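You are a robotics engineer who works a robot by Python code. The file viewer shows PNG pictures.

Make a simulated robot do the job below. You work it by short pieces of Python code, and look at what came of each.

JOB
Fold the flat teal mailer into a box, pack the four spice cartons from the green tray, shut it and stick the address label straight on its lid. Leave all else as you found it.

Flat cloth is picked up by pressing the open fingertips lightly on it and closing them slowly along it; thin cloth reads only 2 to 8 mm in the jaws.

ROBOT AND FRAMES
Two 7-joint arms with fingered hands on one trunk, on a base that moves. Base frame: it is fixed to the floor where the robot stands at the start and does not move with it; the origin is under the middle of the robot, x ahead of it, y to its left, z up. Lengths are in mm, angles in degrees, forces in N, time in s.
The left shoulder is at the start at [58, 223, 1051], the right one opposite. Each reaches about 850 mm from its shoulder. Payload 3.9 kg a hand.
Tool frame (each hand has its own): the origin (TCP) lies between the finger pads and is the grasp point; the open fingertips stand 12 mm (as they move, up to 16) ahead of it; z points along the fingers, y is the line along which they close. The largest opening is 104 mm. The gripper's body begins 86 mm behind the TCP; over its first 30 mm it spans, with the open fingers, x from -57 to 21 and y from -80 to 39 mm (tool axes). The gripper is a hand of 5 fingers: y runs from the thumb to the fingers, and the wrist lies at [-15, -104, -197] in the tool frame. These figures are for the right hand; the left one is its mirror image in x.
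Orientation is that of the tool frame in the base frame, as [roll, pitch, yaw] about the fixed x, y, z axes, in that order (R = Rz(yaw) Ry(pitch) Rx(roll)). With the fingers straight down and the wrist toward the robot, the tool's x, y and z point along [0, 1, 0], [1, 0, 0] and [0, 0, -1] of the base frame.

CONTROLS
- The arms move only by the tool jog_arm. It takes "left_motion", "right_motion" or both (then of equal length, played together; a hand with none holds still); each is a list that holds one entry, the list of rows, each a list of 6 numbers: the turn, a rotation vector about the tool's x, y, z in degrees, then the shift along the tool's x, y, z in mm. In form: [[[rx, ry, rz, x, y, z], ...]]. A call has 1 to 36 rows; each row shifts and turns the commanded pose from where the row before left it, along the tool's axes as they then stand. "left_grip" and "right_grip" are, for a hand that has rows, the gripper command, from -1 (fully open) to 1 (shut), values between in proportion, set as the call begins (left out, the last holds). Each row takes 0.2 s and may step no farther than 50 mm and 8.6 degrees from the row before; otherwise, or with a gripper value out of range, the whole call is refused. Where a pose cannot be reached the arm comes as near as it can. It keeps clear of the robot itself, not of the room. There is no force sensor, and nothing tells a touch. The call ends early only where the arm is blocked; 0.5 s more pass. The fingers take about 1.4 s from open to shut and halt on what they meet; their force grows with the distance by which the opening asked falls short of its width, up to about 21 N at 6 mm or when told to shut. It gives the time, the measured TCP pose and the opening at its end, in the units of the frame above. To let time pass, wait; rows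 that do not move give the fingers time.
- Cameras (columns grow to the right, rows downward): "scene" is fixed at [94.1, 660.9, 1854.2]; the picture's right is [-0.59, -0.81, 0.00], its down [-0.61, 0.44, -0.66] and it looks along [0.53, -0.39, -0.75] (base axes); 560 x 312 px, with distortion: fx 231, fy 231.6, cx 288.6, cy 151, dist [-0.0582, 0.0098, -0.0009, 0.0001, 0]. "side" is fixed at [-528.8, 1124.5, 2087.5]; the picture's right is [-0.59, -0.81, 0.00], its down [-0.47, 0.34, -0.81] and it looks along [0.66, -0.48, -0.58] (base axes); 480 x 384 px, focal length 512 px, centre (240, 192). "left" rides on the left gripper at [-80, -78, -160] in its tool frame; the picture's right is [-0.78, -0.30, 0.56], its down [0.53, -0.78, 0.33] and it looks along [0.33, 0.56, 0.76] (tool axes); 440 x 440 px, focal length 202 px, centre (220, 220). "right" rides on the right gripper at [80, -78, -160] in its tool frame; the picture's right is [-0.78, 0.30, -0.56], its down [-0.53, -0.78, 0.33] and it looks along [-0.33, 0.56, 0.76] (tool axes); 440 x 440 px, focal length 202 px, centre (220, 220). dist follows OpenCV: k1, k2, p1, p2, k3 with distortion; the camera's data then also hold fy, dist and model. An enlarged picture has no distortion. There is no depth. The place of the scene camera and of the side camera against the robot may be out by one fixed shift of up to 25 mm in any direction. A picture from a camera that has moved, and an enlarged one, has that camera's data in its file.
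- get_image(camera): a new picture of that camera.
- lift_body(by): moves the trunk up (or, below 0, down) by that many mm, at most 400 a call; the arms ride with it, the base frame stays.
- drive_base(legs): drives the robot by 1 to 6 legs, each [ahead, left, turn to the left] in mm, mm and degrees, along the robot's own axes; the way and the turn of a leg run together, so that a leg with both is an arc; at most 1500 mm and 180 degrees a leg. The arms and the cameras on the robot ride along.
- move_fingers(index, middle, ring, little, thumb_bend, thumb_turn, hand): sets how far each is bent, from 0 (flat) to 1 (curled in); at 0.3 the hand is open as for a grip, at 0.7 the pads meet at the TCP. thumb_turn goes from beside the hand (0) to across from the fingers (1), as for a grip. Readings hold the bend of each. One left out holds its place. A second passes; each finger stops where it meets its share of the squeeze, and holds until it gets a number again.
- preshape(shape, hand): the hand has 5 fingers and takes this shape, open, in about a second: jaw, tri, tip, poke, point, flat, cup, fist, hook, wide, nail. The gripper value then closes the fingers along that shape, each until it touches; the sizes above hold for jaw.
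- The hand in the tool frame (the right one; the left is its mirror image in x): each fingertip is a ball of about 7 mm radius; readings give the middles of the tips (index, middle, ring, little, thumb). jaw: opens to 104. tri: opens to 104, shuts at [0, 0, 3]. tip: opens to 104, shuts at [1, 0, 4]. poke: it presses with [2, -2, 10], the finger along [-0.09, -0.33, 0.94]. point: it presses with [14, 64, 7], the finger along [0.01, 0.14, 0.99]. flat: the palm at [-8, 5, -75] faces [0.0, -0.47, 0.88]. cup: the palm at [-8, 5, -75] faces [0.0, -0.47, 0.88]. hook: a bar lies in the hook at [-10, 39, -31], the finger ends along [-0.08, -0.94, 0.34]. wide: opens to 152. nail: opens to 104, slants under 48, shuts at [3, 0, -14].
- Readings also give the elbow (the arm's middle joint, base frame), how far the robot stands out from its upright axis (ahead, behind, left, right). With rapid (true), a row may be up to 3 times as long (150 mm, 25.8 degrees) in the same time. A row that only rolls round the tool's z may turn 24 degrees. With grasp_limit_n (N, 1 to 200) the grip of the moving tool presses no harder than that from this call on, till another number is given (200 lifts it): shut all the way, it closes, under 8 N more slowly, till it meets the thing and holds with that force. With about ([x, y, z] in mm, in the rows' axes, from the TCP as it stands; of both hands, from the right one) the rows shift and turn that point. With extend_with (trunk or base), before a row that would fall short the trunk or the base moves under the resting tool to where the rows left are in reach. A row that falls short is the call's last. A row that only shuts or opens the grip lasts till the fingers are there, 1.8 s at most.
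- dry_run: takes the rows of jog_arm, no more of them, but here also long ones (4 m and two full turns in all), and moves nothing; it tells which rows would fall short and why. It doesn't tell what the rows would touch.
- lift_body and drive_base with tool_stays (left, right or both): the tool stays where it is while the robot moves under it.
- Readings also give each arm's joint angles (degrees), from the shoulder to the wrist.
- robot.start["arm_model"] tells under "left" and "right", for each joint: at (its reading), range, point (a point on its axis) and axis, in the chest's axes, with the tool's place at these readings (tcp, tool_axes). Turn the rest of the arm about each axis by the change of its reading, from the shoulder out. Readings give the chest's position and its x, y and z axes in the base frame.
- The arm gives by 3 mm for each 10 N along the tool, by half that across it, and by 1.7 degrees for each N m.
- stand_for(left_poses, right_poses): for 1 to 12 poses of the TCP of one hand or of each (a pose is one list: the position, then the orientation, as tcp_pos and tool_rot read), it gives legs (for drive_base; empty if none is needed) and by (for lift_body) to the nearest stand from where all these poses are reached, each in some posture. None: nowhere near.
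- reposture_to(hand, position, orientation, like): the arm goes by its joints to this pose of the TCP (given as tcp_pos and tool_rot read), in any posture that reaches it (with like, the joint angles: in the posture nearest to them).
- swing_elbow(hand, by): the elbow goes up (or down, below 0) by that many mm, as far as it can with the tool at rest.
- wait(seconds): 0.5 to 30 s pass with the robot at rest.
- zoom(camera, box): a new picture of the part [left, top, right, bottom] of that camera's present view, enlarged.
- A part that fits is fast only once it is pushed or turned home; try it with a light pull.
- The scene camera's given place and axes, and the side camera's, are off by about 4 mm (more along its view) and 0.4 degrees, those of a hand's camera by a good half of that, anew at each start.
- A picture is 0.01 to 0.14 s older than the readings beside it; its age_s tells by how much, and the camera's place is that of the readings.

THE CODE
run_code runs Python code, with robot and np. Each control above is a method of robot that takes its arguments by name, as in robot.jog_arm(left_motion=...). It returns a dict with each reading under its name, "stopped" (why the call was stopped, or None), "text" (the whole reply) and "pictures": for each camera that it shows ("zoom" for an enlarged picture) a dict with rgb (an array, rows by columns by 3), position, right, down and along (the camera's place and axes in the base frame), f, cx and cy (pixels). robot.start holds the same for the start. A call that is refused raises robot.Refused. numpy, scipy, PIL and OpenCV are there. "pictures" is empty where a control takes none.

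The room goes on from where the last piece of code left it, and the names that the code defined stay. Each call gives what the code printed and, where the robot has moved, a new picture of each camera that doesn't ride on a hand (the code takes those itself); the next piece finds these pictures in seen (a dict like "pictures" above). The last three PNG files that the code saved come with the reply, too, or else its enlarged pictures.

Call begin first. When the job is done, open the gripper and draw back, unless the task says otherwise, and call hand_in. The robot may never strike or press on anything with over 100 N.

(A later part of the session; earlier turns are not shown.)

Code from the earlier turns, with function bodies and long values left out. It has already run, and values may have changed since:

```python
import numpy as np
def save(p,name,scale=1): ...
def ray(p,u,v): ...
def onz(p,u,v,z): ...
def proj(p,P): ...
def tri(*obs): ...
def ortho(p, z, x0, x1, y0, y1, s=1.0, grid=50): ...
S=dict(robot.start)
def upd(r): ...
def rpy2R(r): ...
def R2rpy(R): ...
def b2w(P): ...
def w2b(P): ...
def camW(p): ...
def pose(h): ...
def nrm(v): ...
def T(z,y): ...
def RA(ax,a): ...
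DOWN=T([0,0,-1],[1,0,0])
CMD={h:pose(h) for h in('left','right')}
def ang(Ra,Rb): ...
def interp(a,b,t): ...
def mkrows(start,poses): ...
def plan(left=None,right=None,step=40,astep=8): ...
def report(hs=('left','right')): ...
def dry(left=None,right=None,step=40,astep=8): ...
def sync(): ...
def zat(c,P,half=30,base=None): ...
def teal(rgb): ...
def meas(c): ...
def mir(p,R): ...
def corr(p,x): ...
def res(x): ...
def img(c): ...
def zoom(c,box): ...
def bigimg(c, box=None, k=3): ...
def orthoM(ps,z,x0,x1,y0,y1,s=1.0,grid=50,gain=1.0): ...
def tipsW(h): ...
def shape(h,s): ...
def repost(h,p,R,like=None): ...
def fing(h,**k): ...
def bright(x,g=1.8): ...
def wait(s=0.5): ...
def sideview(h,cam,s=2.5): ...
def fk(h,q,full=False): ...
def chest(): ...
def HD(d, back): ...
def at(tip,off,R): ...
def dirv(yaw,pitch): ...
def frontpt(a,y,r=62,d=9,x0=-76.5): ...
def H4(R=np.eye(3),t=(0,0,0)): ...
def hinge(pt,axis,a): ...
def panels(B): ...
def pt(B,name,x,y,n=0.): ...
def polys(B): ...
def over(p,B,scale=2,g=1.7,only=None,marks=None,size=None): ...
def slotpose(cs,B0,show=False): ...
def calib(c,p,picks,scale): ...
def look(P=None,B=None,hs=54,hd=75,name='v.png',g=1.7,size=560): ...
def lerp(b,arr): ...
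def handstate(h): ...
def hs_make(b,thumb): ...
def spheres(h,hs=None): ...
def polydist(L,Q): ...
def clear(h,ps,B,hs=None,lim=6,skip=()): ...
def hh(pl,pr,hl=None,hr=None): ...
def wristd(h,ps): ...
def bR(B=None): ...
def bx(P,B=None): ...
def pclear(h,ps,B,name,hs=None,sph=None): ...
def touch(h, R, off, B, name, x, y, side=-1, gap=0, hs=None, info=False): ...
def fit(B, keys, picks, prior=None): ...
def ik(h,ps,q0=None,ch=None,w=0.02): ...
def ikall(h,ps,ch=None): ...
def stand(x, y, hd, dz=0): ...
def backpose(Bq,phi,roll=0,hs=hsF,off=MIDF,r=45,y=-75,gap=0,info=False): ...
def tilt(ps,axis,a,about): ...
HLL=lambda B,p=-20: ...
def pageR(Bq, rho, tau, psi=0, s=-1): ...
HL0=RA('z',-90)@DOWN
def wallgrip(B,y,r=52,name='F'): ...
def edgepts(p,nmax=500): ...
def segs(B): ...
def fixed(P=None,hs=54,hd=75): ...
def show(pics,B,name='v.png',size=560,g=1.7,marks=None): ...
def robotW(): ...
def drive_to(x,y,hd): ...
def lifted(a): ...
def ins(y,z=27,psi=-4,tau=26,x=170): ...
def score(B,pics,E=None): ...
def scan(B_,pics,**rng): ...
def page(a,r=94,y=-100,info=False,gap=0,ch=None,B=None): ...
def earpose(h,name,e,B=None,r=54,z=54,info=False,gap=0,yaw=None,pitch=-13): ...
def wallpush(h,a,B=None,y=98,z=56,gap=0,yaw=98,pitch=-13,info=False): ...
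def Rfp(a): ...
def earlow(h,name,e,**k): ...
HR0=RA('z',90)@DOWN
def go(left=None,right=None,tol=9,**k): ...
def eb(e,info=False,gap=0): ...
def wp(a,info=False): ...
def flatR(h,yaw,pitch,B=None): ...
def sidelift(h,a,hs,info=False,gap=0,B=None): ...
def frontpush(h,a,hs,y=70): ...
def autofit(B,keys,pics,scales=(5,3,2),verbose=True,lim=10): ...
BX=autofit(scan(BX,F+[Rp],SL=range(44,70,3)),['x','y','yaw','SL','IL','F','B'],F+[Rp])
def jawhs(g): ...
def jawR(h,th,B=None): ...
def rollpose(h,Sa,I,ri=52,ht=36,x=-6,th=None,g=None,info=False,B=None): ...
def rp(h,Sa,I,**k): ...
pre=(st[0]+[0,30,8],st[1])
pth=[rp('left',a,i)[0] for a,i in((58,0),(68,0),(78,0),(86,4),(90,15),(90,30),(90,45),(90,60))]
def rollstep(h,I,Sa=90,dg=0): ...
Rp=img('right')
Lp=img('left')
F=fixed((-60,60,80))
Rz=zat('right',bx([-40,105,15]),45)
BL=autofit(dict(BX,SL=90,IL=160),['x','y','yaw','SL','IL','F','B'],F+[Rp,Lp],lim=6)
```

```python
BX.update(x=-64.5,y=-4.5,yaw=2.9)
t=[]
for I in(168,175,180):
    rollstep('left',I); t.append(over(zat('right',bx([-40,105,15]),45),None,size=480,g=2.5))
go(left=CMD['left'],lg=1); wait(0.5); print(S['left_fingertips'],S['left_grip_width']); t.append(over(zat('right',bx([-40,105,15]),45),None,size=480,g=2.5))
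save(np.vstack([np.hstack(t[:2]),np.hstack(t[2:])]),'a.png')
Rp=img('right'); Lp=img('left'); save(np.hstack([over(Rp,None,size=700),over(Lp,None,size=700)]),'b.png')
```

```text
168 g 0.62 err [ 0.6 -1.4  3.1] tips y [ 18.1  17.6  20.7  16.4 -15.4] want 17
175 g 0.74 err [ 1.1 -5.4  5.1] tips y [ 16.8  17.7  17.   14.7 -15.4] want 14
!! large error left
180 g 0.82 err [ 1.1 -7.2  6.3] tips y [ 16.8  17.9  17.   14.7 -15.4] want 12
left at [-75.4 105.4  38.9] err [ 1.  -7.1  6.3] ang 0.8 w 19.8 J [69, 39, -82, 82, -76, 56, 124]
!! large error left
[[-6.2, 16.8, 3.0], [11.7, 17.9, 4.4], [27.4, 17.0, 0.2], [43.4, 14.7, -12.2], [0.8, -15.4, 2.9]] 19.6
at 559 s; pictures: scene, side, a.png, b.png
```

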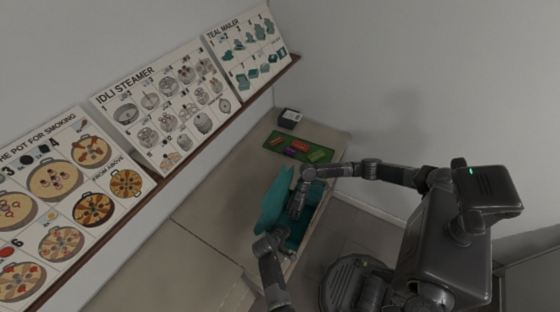

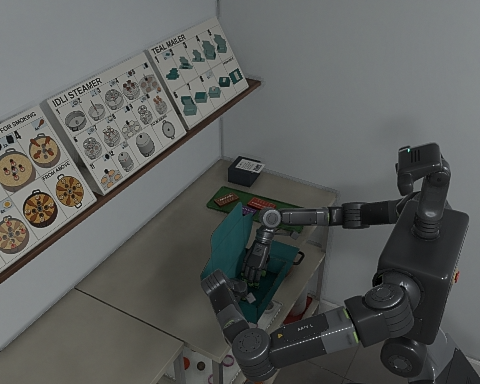

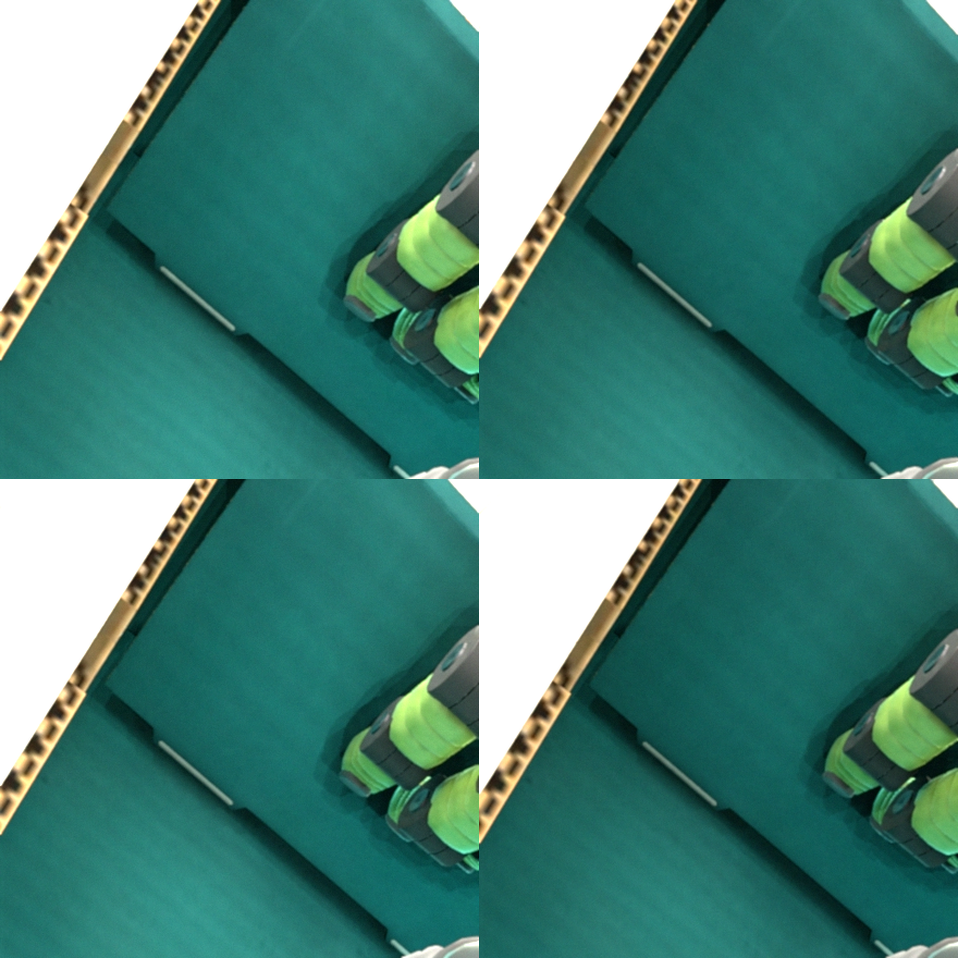

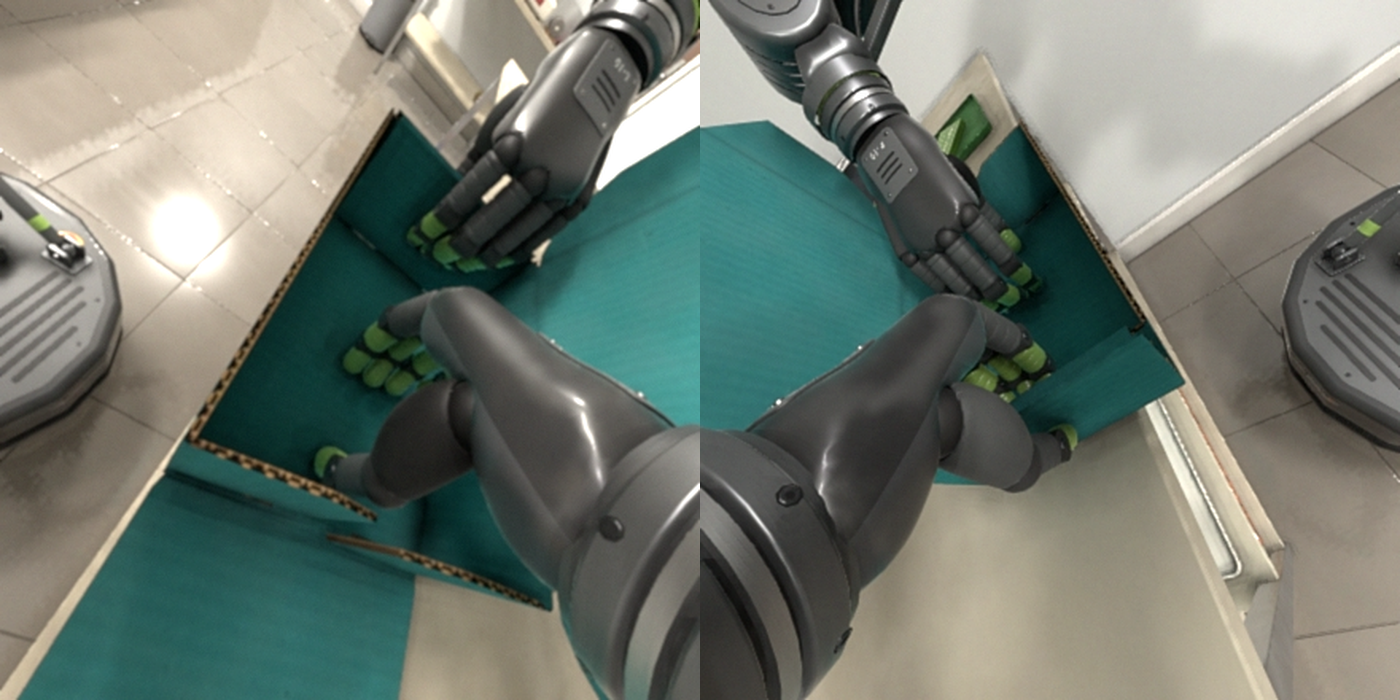

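```python
p,R=pose('left'); go(left=(p,CMD['left'][1]),step=3)
go(left=CMD['left'],lg=0.35); wait(0.5); print(S['left_fingertips']); report()
def tab(): return over(zat('right',bx([-40,105,15]),45),None,size=480,g=2.5)
t=[tab()]
Lz=zat('left',bx([-74,115,60]),50); t.append(over(Lz,None,size=480,g=2.2))
save(np.hstack(t),'a.png',1.5)
for z in(30,24,20):
  for th in(0,10,20):
    ps=(bx([-6,107,z]),jawR('left',th)); print(z,th,clear('left',ps,dict(BX,SL=90,IL=160),jawhs(0.45)[0],lim=8))
```

```text
left at [-74.8 105.6  39.7] err [0.8 0.3 0.8] ang 0.3 w 18.6 J [69, 38, -82, 82, -77, 56, 125]
left at [-75.1 105.1  38.5] err [ 0.5 -0.2 -0.4] ang 0.2 w 32.4 J [69, 38, -82, 82, -77, 56, 125]
[[-6.2, 22.6, 4.2], [11.4, 23.0, 3.8], [27.3, 24.4, 1.3], [43.0, 26.0, -12.0], [0.5, -24.9, 3.4]]
left at [-75.1 105.4  38.5] err [ 0.5  0.1 -0.4] ang 0.1 w 32.0 J [69, 38, -82, 82, -77, 56, 125]
right at [-68.1 -59.9  15.1] err [3.4 0.9 7.1] ang 0.2 w 50.9 J [52, 22, -52, 74, 80, -74, -59]
30 0 {'SL:thumb': -1.0, 'IL:index': -1.0, 'IL:middle': -0.0, 'IL:ring': 2.0, 'eBL:thumb': 8.0}
30 10 {'SL:thumb': -2.0, 'IL:index': 1.0, 'IL:middle': 1.0, 'IL:ring': 3.0, 'eBL:thumb': 7.0, 'IL:little': 7.0}
30 20 {'SL:thumb': -3.0, 'IL:middle': 2.0, 'IL:index': 2.0, 'IL:ring': 3.0, 'IL:little': 5.0, 'eBL:thumb': 6.0, 'mL:littleP': 7.0, 'IL:littleP': 7.0}
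24 0 {'IL:index': -3.0, 'IL:middle': -2.0, 'SL:thumb': -1.0, 'IL:ring': -0.0, 'IL:little': 6.0, 'eBL:thumb': 8.0}
24 10 {'SL:thumb': -2.0, 'IL:index': -1.0, 'IL:middle': -1.0, 'IL:ring': 1.0, 'IL:little': 5.0, 'eBL:thumb': 7.0}
24 20 {'SL:thumb': -3.0, 'IL:middle': 0.0, 'IL:index': 0.0, 'IL:ring': 1.0, 'IL:little': 3.0, 'IL:littleP': 3.0, 'mL:littleP': 4.0, 'base:thumb': 5.0, 'eBL:thumb': 6.0, 'table:thumb': 7.0}
20 0 {'IL:index': -4.0, 'IL:middle': -4.0, 'IL:ring': -2.0, 'SL:thumb': -1.0, 'base:index': 5.0, 'base:middle': 5.0, 'IL:little': 5.0, 'eBL:thumb': 8.0}
20 10 {'SL:thumb': -2.0, 'IL:index': -2.0, 'IL:middle': -2.0, 'IL:ring': -1.0, 'IL:little': 4.0, 'base:thumb': 5.0, 'table:thumb': 6.0, 'eBL:thumb': 7.0}
20 20 {'SL:thumb': -3.0, 'IL:middle': -1.0, 'IL:index': -1.0, 'mL:littleP': 0.0, 'IL:ring': -0.0, 'IL:littleP': 0.0, 'base:thumb': 2.0, 'IL:little': 2.0, 'table:thumb': 3.0, 'SL:littleP': 5.0, 'eBL:thumb': 6.0, 'eBL:littleP': 6.0, 'IL:ringP': 6.0, 'mL:ringP': 7.0, 'IL:indexP': 7.0, 'mL:indexP': 8.0}
at 563 s; pictures: scene, side, a.png
```

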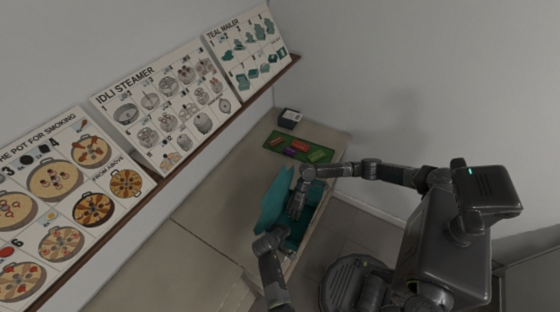

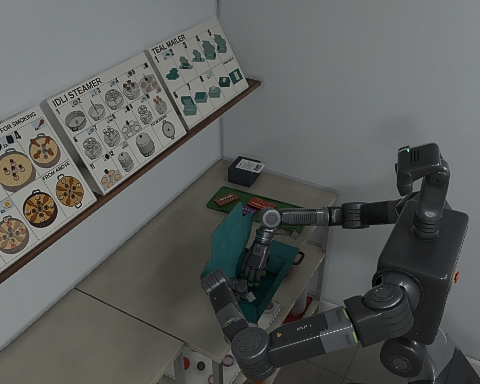

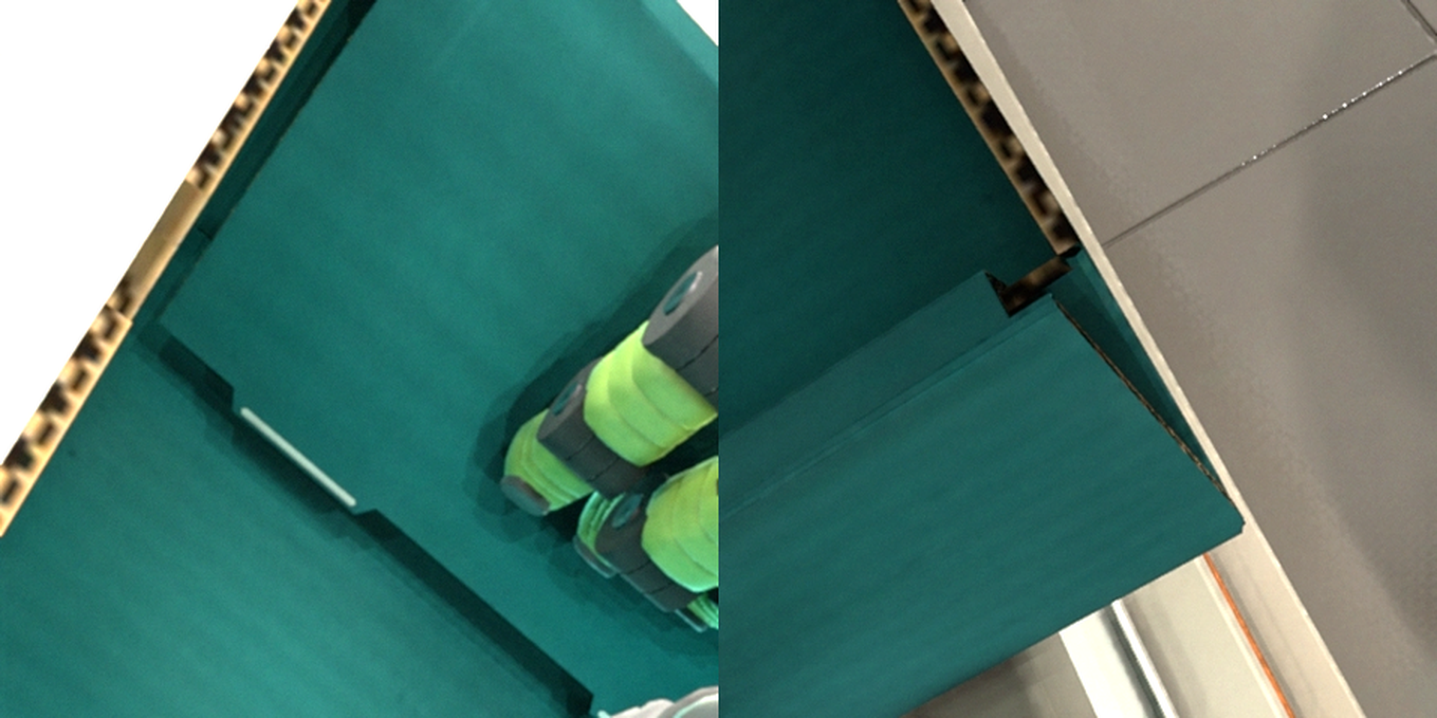

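```python
go(left=CMD['left'],lg=0.2)
go(left=(bx([-8,106,21]),jawR('left',2)),step=5); t=[tab()]
go(left=(bx([-8,108,21.5]),jawR('left',3)),lg=0.55); print(np.array(S['left_fingertips'])[:,1]); t.append(tab())
go(left=[(bx([-8,110,22.5]),jawR('left',6)),(bx([-8,112,23.5]),jawR('left',9))],lg=1,step=2); wait(0.5); print(np.array(S['left_fingertips'])[:,1]); t.append(tab()); report()
save(np.hstack(t),'a.png')
```

```text
left at [-74.7 105.7  38.5] err [ 0.8  0.4 -0.4] ang 0.3 w 41.6 J [69, 38, -82, 82, -77, 56, 125]
left at [-77.7 101.2  21.4] err [0.2 0.3 0.4] ang 0.2 w 41.7 J [67, 38, -81, 81, -76, 54, 123]
left at [-77.7 103.6  21.3] err [ 0.2  0.6 -0.2] ang 0.2 w 33.0 J [66, 38, -81, 80, -75, 54, 121]
[ 24.7  28.3  23.6  22.  -21.4]
left at [-77.1 107.   22.6] err [ 1.   0.1 -0.9] ang 0.3 w 19.7 J [62, 40, -77, 80, -69, 53, 114]
[ 14.5  17.3  16.8  16.2 -12.5]
left at [-77.5 107.2  22.5] err [ 0.7  0.2 -1. ] ang 0.2 w 19.4 J [62, 40, -77, 80, -69, 53, 114]
right at [-68.2 -59.7  15.2] err [3.3 1.1 7.2] ang 0.2 w 51.0 J [52, 22, -52, 74, 80, -74, -59]
at 568 s; pictures: scene, side, a.png
```

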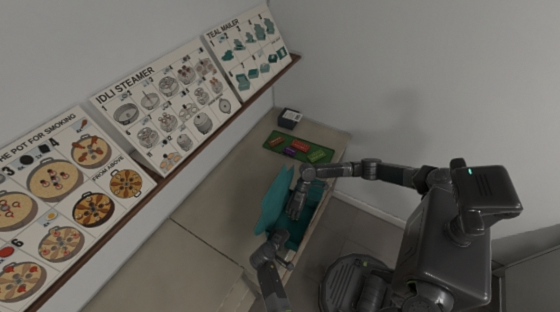

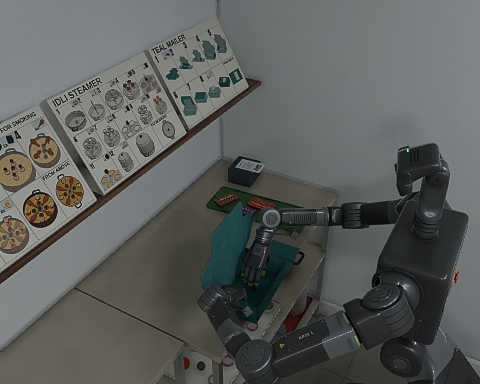

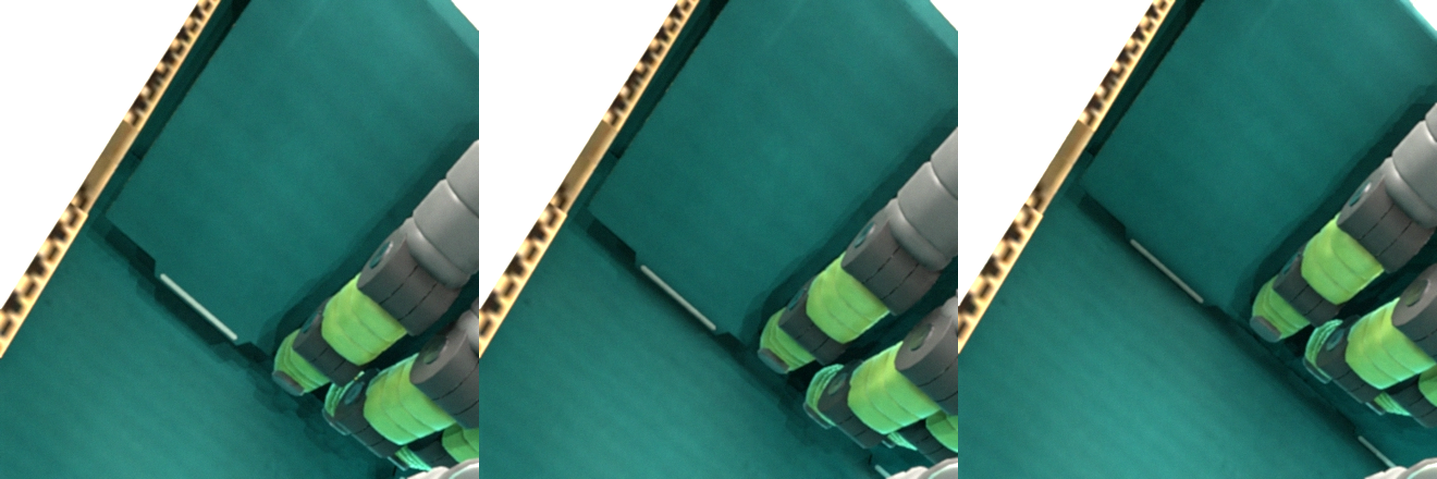

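```python
def tabz(): return over(zat('right',bx([-40,112,5]),24),None,size=480,g=2.5)
t=[tabz()]
wait(1.5); print(np.array(S['left_fingertips']))
go(left=[(bx([-8,114,24]),jawR('left',12))],lg=1,step=2); wait(0.5); print(np.array(S['left_fingertips'])[:,1],S['left_grip_width']); t.append(tabz())
go(left=[(bx([-8,116,24]),jawR('left',14))],lg=1,step=2); wait(0.5); print(np.array(S['left_fingertips'])[:,1],S['left_grip_width']); t.append(tabz())
save(np.hstack(t),'a.png')
```

```text
[[ -5.9  14.4   3.7]
 [ 11.   16.3   1.7]
 [ 26.   15.2   0.6]
 [ 41.8  15.5 -12.1]
 [  0.  -12.5   1.8]]
left at [-77.7 110.   22.4] err [ 0.6  1.1 -1.6] ang 0.1 w 14.8 J [61, 40, -75, 79, -66, 54, 110]
[ 10.5  13.   12.5  14.4 -10.4] 12.5
left at [-79.5 112.5  21.2] err [-1.2  1.6 -2.8] ang 0.6 w 11.5 J [59, 41, -74, 78, -64, 54, 108]
[  9.4  11.2  11.3  13.6 -10.1] 9.8
at 572 s; pictures: scene, side, a.png
```

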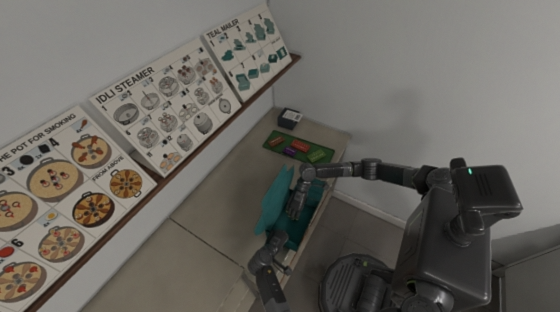

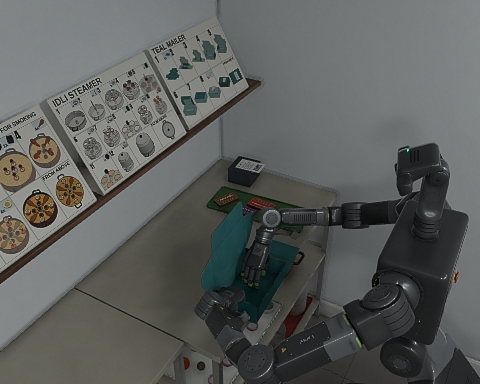

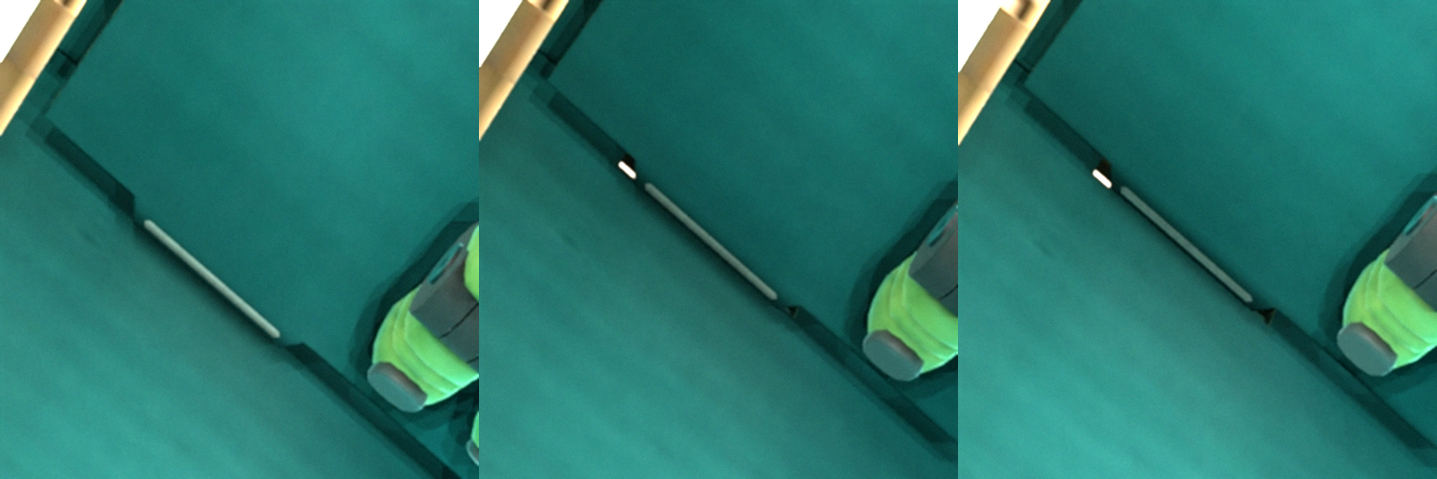

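```python
t=[]
for z,th in((22,9),(20,4),(19,0)):
    go(left=[(bx([-8,117,z]),jawR('left',th))],step=2,astep=3); print(np.array(S['left_fingertips'])[:,1],S['left_grip_width']); t.append(tabz())
save(np.hstack(t),'a.png')
```

```text
left at [-78.5 112.2  21.2] err [-0.1  0.2 -0.8] ang 0.3 w 9.5 J [62, 40, -76, 79, -69, 54, 113]
[ 8.8 11.2 11.7 13.2 -9. ] 9.5
left at [-78.3 111.7  21.7] err [ 0.2 -0.2  1.7] ang 0.4 w 5.8 J [65, 39, -80, 80, -74, 54, 119]
[ 8.8 10.4 11.4 12.3 -9.1] 5.8
left at [-79.2 111.3  22.7] err [-0.8 -0.7  3.7] ang 0.4 w 5.8 J [67, 38, -82, 81, -77, 55, 124]
[ 8.8 10.4 10.5 11.5 -9.2] 5.8
at 575 s; pictures: scene, side, a.png
```

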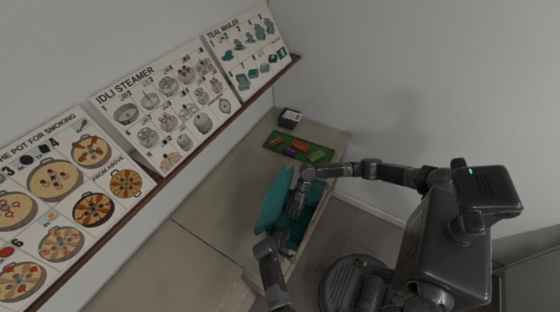

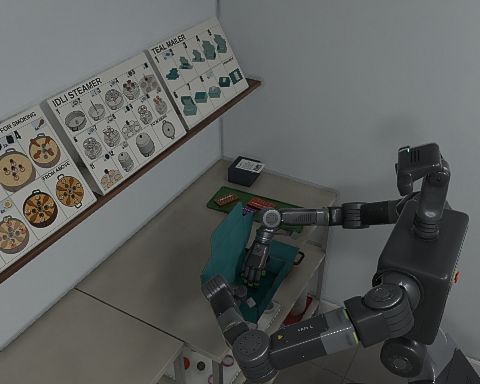

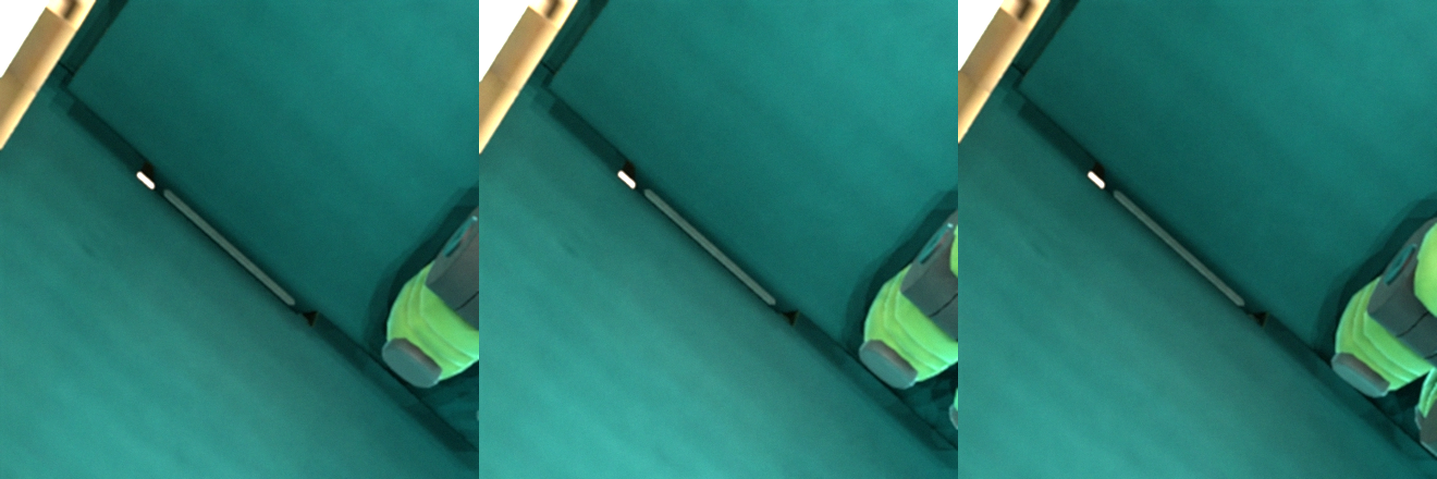

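```python
go(left=[(bx([-8,116.5,22]),jawR('left',0))],step=2); t=[tabz()]
go(left=CMD['left'],lg=0.5); wait(1); t.append(tabz()); print(np.array(S['left_fingertips'])[:,1])
go(left=CMD['left'],lg=0.1); wait(1); t.append(tabz())
save(np.hstack(t),'a.png')
go(left=[(bx([-8,114,120]),jawR('left',0))],step=20)
Rp=img('right'); Lp=img('left'); F=fixed((-60,40,80)); save(np.hstack([over(Rp,None,size=700),over(Lp,None,size=700)]),'b.png')
BL=autofit(dict(BX,SL=89,IL=180),['x','y','yaw','SL','F','B'],F,lim=6); show(F,BL)
```

```text
left at [-78.7 111.6  22.8] err [-0.3  0.1  0.8] ang 0.3 w 5.8 J [68, 38, -82, 82, -78, 55, 124]
left at [-77.  113.   22.6] err [1.4 1.6 0.6] ang 0.2 w 25.4 J [68, 38, -82, 81, -77, 55, 124]
[ 19.6  20.1  19.9  23.4 -20.5]
left at [-77.1 112.8  22.6] err [1.3 1.4 0.6] ang 0.2 w 46.8 J [68, 38, -82, 81, -77, 55, 124]
left at [-76.2 108.9 120.7] err [ 2.  -0.   0.7] ang 0.2 w 47.0 J [76, 41, -79, 88, -76, 62, 132]
{'x': -67.5, 'y': -5.5, 'yaw': 3.2, 'SL': 95.0, 'F': 87.6, 'B': 88.2} median 0.69 inl 0.84
at 582 s; pictures: scene, side, a.png, b.png, v.png
```

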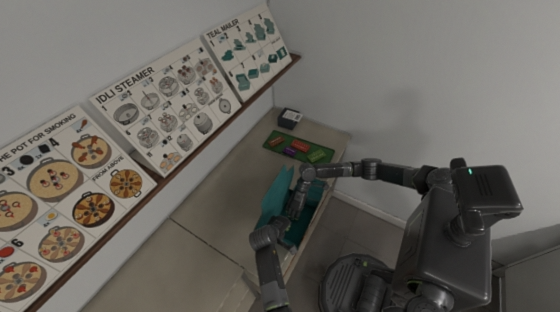

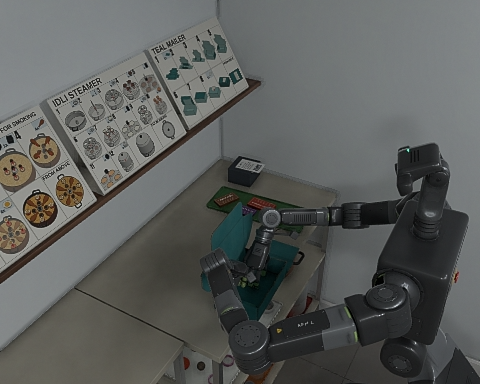

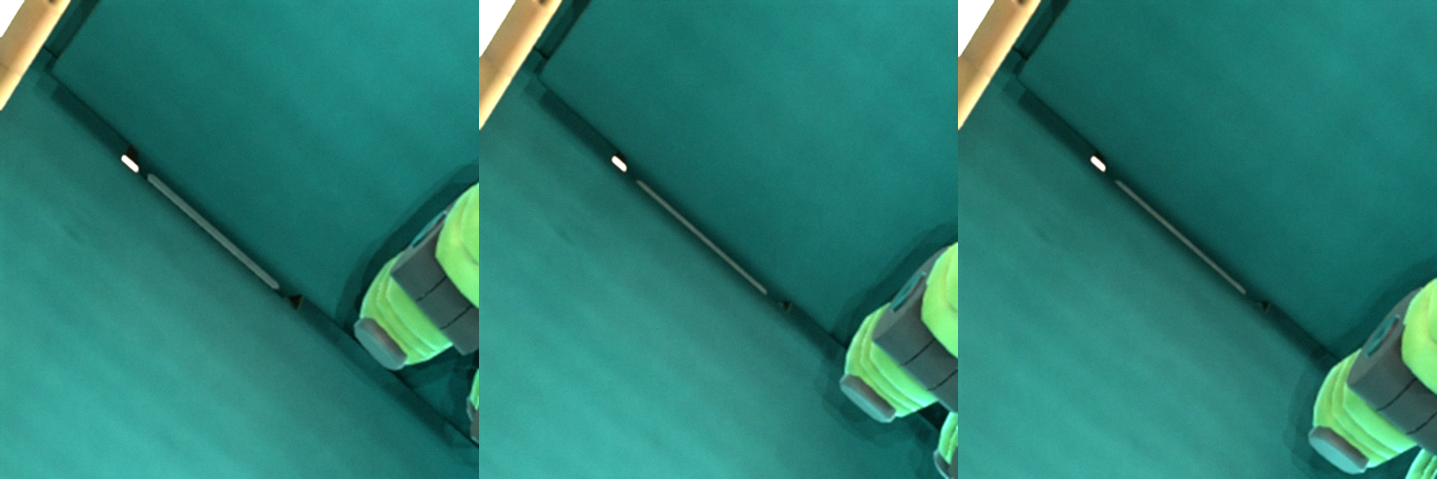

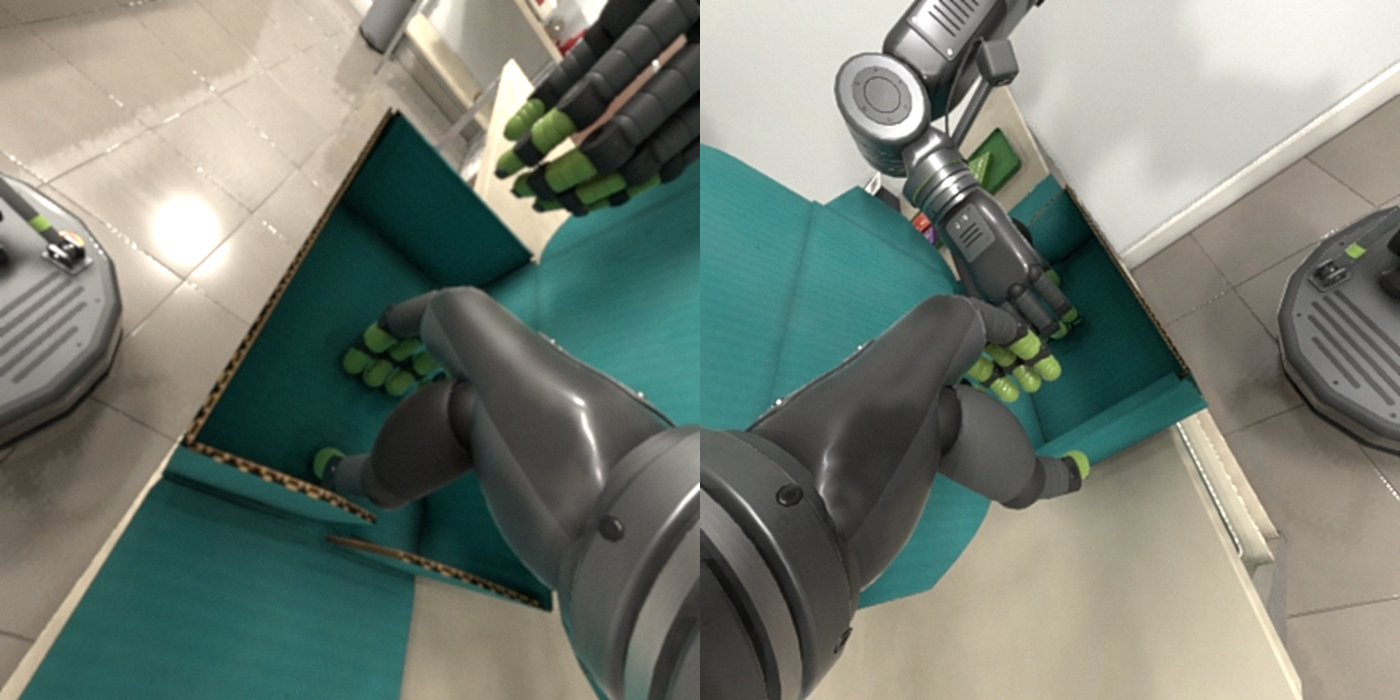

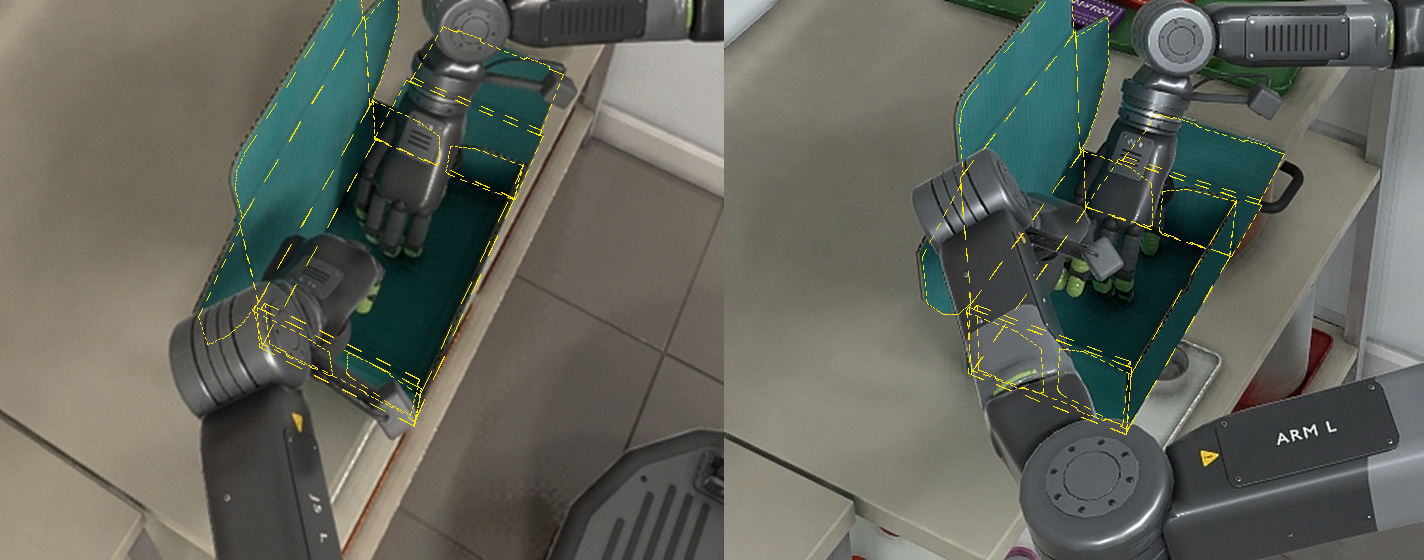

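```python
BX.update(x=-67,y=-5.3,yaw=3.1,SL=90,IL=180,F=87,B=88.3,eFL=90,eBL=90)
go(left=([-130,260,200],RA('z',-60)@DOWN),step=40)
go(right=[(bx([-15,-55,140]),bR()@HR0),([-130,-260,190],RA('z',60)@DOWN)],step=30)
shape('right','flat'); fing('right',index=0,middle=0,ring=0,little=0,thumb_bend=0.3,thumb_turn=0); fing('right',thumb_bend=0.3,thumb_turn=0)
F=fixed((-60,0,80)); BX=autofit(BX,['x','y','yaw','SL','F','B','eFR','eBR'],F,lim=5); show(F,BX); look(name='a.png',hs=35,hd=45,P=(-60,0,50))
BX['SL']=90
```

```text
left at [-130.4  260.9  199.2] err [-0.4  0.9 -0.8] ang 0.3 w 47.0 J [80, 71, -74, 109, -76, 61, 153]
right at [-128.3 -261.7  189.8] err [ 1.7 -1.7 -0.2] ang 0.4 w 52.0 J [46, 60, -31, 109, 89, -78, -23]
{'x': -67.8, 'y': -6.3, 'yaw': 3.1, 'SL': 90.8, 'F': 88.0, 'B': 88.1, 'eFR': 93.0, 'eBR': 88.9} median 0.65 inl 0.88
at 591 s; pictures: scene, side, v.png, a.png
```

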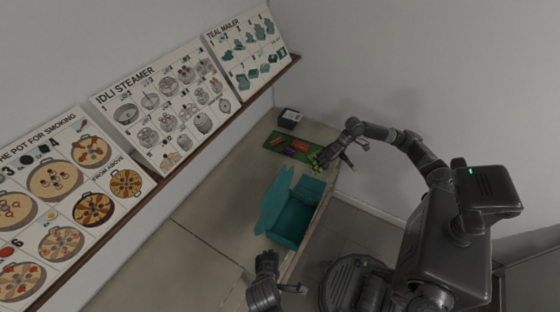

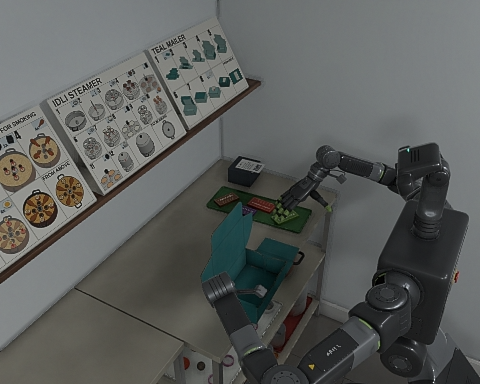

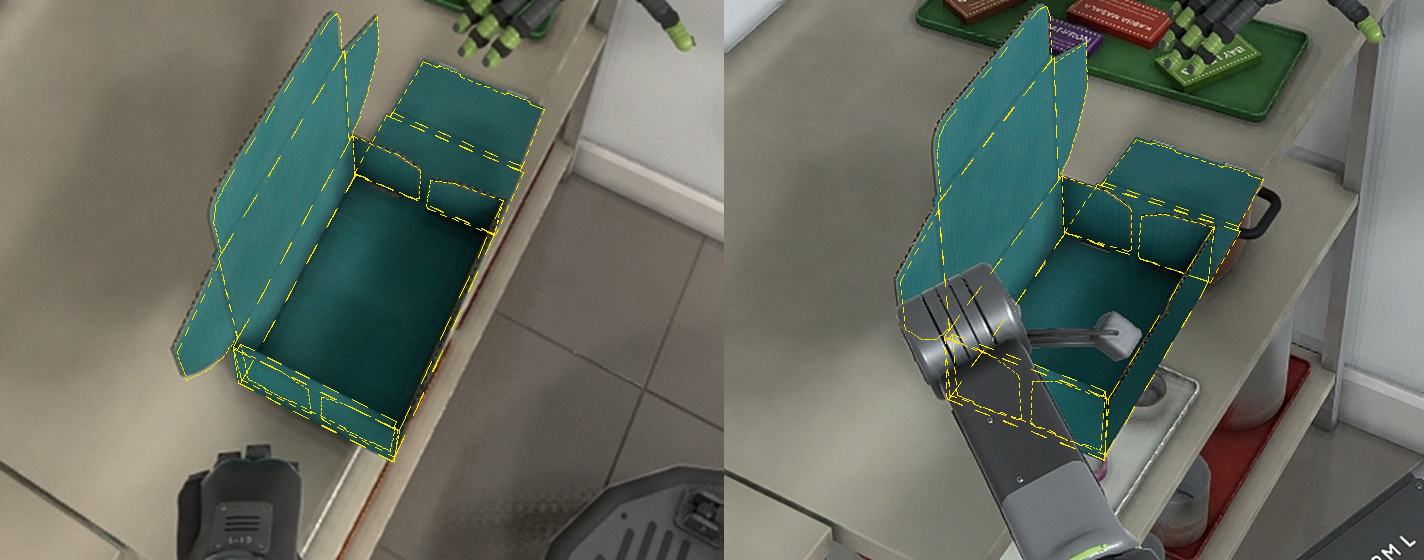

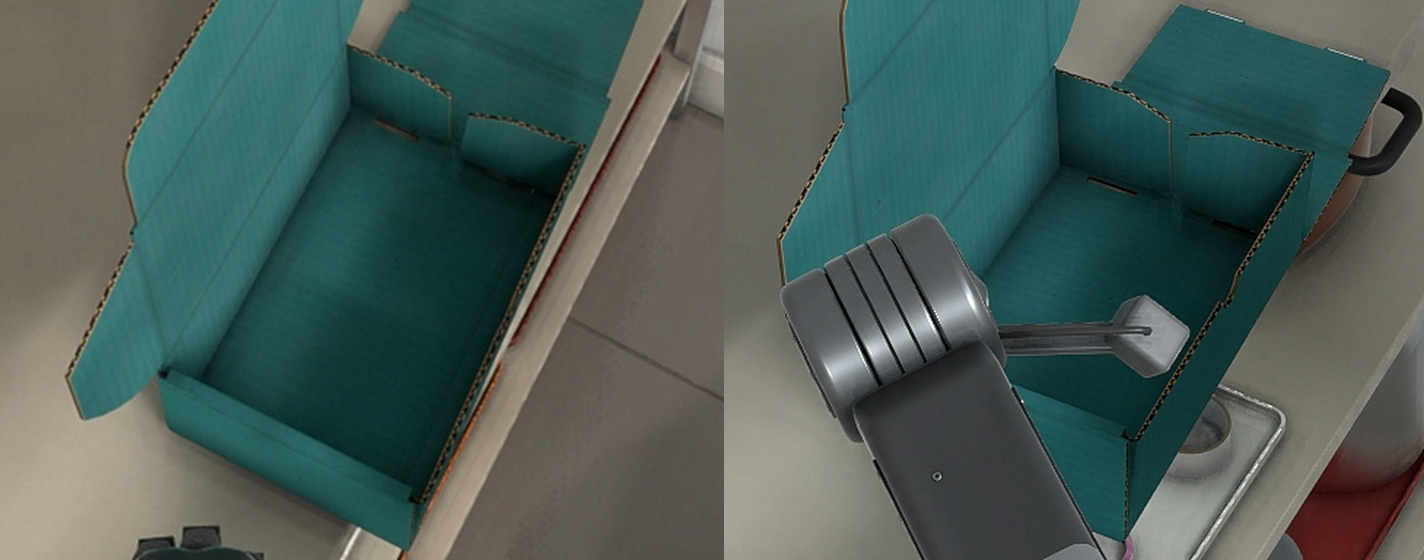

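```python
go(left=([-150,260,260],RA('z',-60)@DOWN))
repost('left',[-150,260,260],RA('z',-60)@DOWN,[70,65,-60,110,100,-70,-25])
HBL=RA('y',7)@HL0
go(left=[(bx([-30,20,150]),bR()@HL0)],lg=-1); go(left=(bx([-40,20,30]),bR()@HL0),step=30)
B1=dict(BX,x=-69,yaw=-1.2)
pth=[(bx([-54,20,21]),bR()@HBL),(bx([-63,20,21],B1),bR(B1)@HBL)]
go(left=pth,step=4,astep=2)
p,R=CMD['left']; go(left=(p+[45,-40,8],HL0),step=15)
F=fixed((-60,0,80)); BX=autofit(dict(BX,yaw=-2),['x','y','yaw','F','B'],F,lim=6); show(F,BX)
hsR=handstate('right')
pth=[sidelift('right',a,hsR,True) for a in(0,10,20,30,45,60,75,88)]
pre=(pth[0][0]+[-40,0,-8],pth[0][1])
print(dry(right=[(pre[0]+[-10,-40,130],pre[1]),pre]+pth,step=50))
```

```text
left at [-150.5  258.9  258. ] err [-0.5 -1.1 -2. ] ang 0.4 w 47.0 J [86, 73, -70, 112, -73, 69, 158]
left at [-150.3  259.1  260.2] err [-0.3 -0.9  0.2] ang 0.2 w 47.0 J [71, 71, -52, 112, 103, -74, -21]
left at [-99.2  10.5 149.8] err [-0.3 -1.6 -0.2] ang 0.3 w 103.0 J [71, 28, -67, 92, 89, -70, -30]
left at [-109.8   12.6   28.3] err [-0.9  1.  -1.7] ang 0.3 w 103.0 J [59, 28, -71, 88, 83, -60, -38]
left at [-132.1   15.3   21.3] err [-0.5  0.3  0.3] ang 0.2 w 103.0 J [59, 27, -72, 84, 90, -65, -43]
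left at [-86.1 -25.3  28.8] err [ 0.5 -0.4 -0.2] ang 0.2 w 101.9 J [62, 20, -72, 77, 85, -62, -44]
{'x': -73.8, 'y': -4.8, 'yaw': 2.0, 'F': 87.8, 'B': 88.1} median 0.81 inl 0.85
0 (np.str_('middle'), array([ -60. , -178.3,   -8.4])) {'mR:ring': 4.0, 'IR:ring': 4.0, 'table:middle': 5.0} (array([-17.2,  19.6, -22.4,  87.4,  36.9,  30.5, -23. ]), np.float64(9.711796424207591e-05))
10 (np.str_('middle'), array([ -56.8, -178.3,   -8.4])) {'table:middle': 2.0, 'table:ring': 5.0} (array([-18.1,  24. , -21.4,  92.2,  34.4,  24.2, -17.9]), np.float64(0.00012906260371134574))
20 (np.str_('index'), array([ -69.7, -161.2,   -8.3])) {'table:ring': 4.0} (array([-17.3,  30.2, -23. ,  95.7,  35.8,  20. , -14.9]), np.float64(0.00015775966635656714))
30 (np.str_('index'), array([ -67.4, -163.6,   -8.3])) {} (array([-14.2,  39.2, -27.7,  98.8,  42.6,  17.1, -15. ]), np.float64(0.00023669278438324167))
45 (np.str_('index'), array([ -62.6, -168.4,   -8.3])) {} (array([ -2.4,  54.9, -42. , 102.3,  54.1,  15. , -14.1]), np.float64(0.021416147079669684))
60 (np.str_('index'), array([ -57.1, -173.2,   -8.3])) {} (array([-12.4,  28. ,   0.3, 103.4,  90.4, -40.6, -70.8]), np.float64(0.041743953882793505))
75 (np.str_('index'), array([ -57.7, -176.1,   -8.3])) {} (array([ -9. ,  33.3,  -3.4, 104.4,  89.9, -42.7, -66.2]), np.float64(0.03645374479286594))
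88 (np.str_('index'), array([ -58.2, -178. ,   -8.3])) {} (array([ -5. ,  37.3,  -7.6, 104.5,  90.2, -44.2, -63.3]), np.float64(0.03335033383628647))
every row is in reach
right fingertips at the last pose, as now bent (base frame): [[465.0, 206.0, 840.0], [489.0, 213.0, 840.0], [509.0, 199.0, 840.0], [525.0, 169.0, 839.0], [342.0, 94.0, 827.0]]
at 604 s; pictures: scene, side, v.png
```

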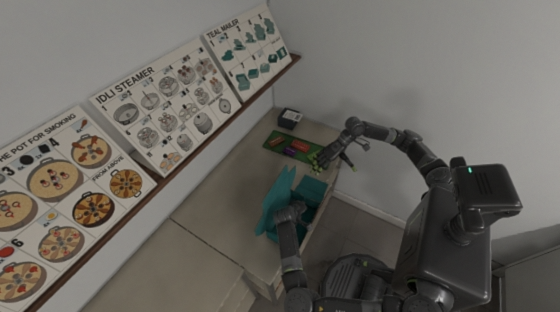

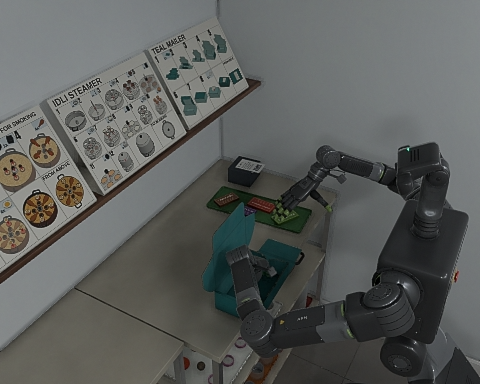

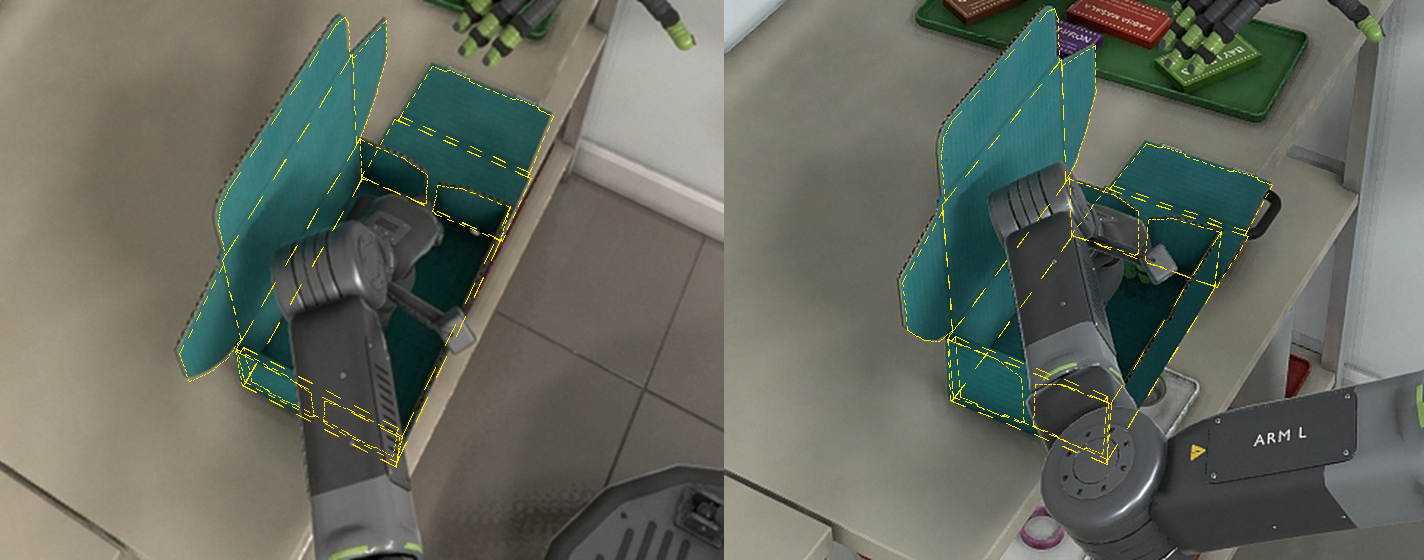

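```python
go(left=(bx([-6,-22,25]),bR()@HL0),step=10); go(left=(bx([-6,-22,7]),bR()@HL0),step=8)
def sidelift(h,a,hs,info=False,gap=0,B=None):
    n='L' if h=='left' else 'R'; s=1 if h=='left' else -1
    Bq=dict(B or BX); Bq['S'+n]=a
    R=flatR(h,np.interp(a,[0,25,60,90],[8,20,42,52]),np.interp(a,[0,25,60,90],[14,8,-5,-10]),Bq)
    ps=touch(h,R,hs['tips'][1]*[-s,1,1],Bq,'S'+n,float(np.interp(a,[0,12,25,60],[-64,-63,-55,-35])),s*(120.3+58),hs=hs,gap=gap)
    if info: print(a,pclear(h,ps,Bq,'S'+n,hs)[1:],clear(h,ps,Bq,hs,lim=7,skip=['S'+n]))
    return ps
pth=[sidelift('right',a,hsR,a<25) for a in(0,10,20,30,45,55,65,75,84,90)]
pre=(pth[0][0]+[-40,0,-8],pth[0][1])
if go(right=[(pre[0]+[-10,-40,130],pre[1]),pre],step=30):
    go(right=[(pth[0][0]+[0,0,-6],pth[0][1])]+pth[:5],step=8); report(['left'])
F=fixed((-60,-40,80)); Lp=img('left'); BL=autofit(dict(BX,SR=40),['x','y','yaw','SR'],F,lim=8); show(F,BL); show([Lp],BL,'a.png',700)
```

```text
left at [-77.2 -26.9  25. ] err [1.8 0.1 0. ] ang 0.3 w 101.9 J [62, 19, -71, 75, 85, -61, -43]
left at [-77.3 -28.5  13.4] err [ 1.7 -1.5  6.4] ang 1.0 w 100.8 J [60, 18, -71, 74, 85, -59, -45]
0 (np.str_('middle'), array([ -64. , -178.3,   -8.4])) {'mR:ring': 4.0, 'IR:ring': 4.0}
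10 (np.str_('middle'), array([ -63.2, -178.3,   -8.4])) {}
20 (np.str_('index'), array([ -74.2, -161.2,   -8.3])) {'table:ring': 7.0}
right at [-221.  -183.1 -110.3] err [-0.  -0.1  0.4] ang 0.2 w 152.1 J [-26, 6, -5, 89, -5, 31, 7]
right at [-174.2 -211.8  -51.4] err [ 0.4 -2.9 -1.1] ang 0.5 w 152.5 J [-12, 47, -26, 103, 2, 9, 32]
left at [-76.5 -29.3  13.1] err [ 2.5 -2.3  6.1] ang 1.1 w 95.0 J [60, 18, -71, 74, 85, -59, -45]
{'x': -72.6, 'y': -5.6, 'yaw': 2.5, 'SR': 48.0} median 1.01 inl 0.78
at 615 s; pictures: scene, side, v.png, a.png
```

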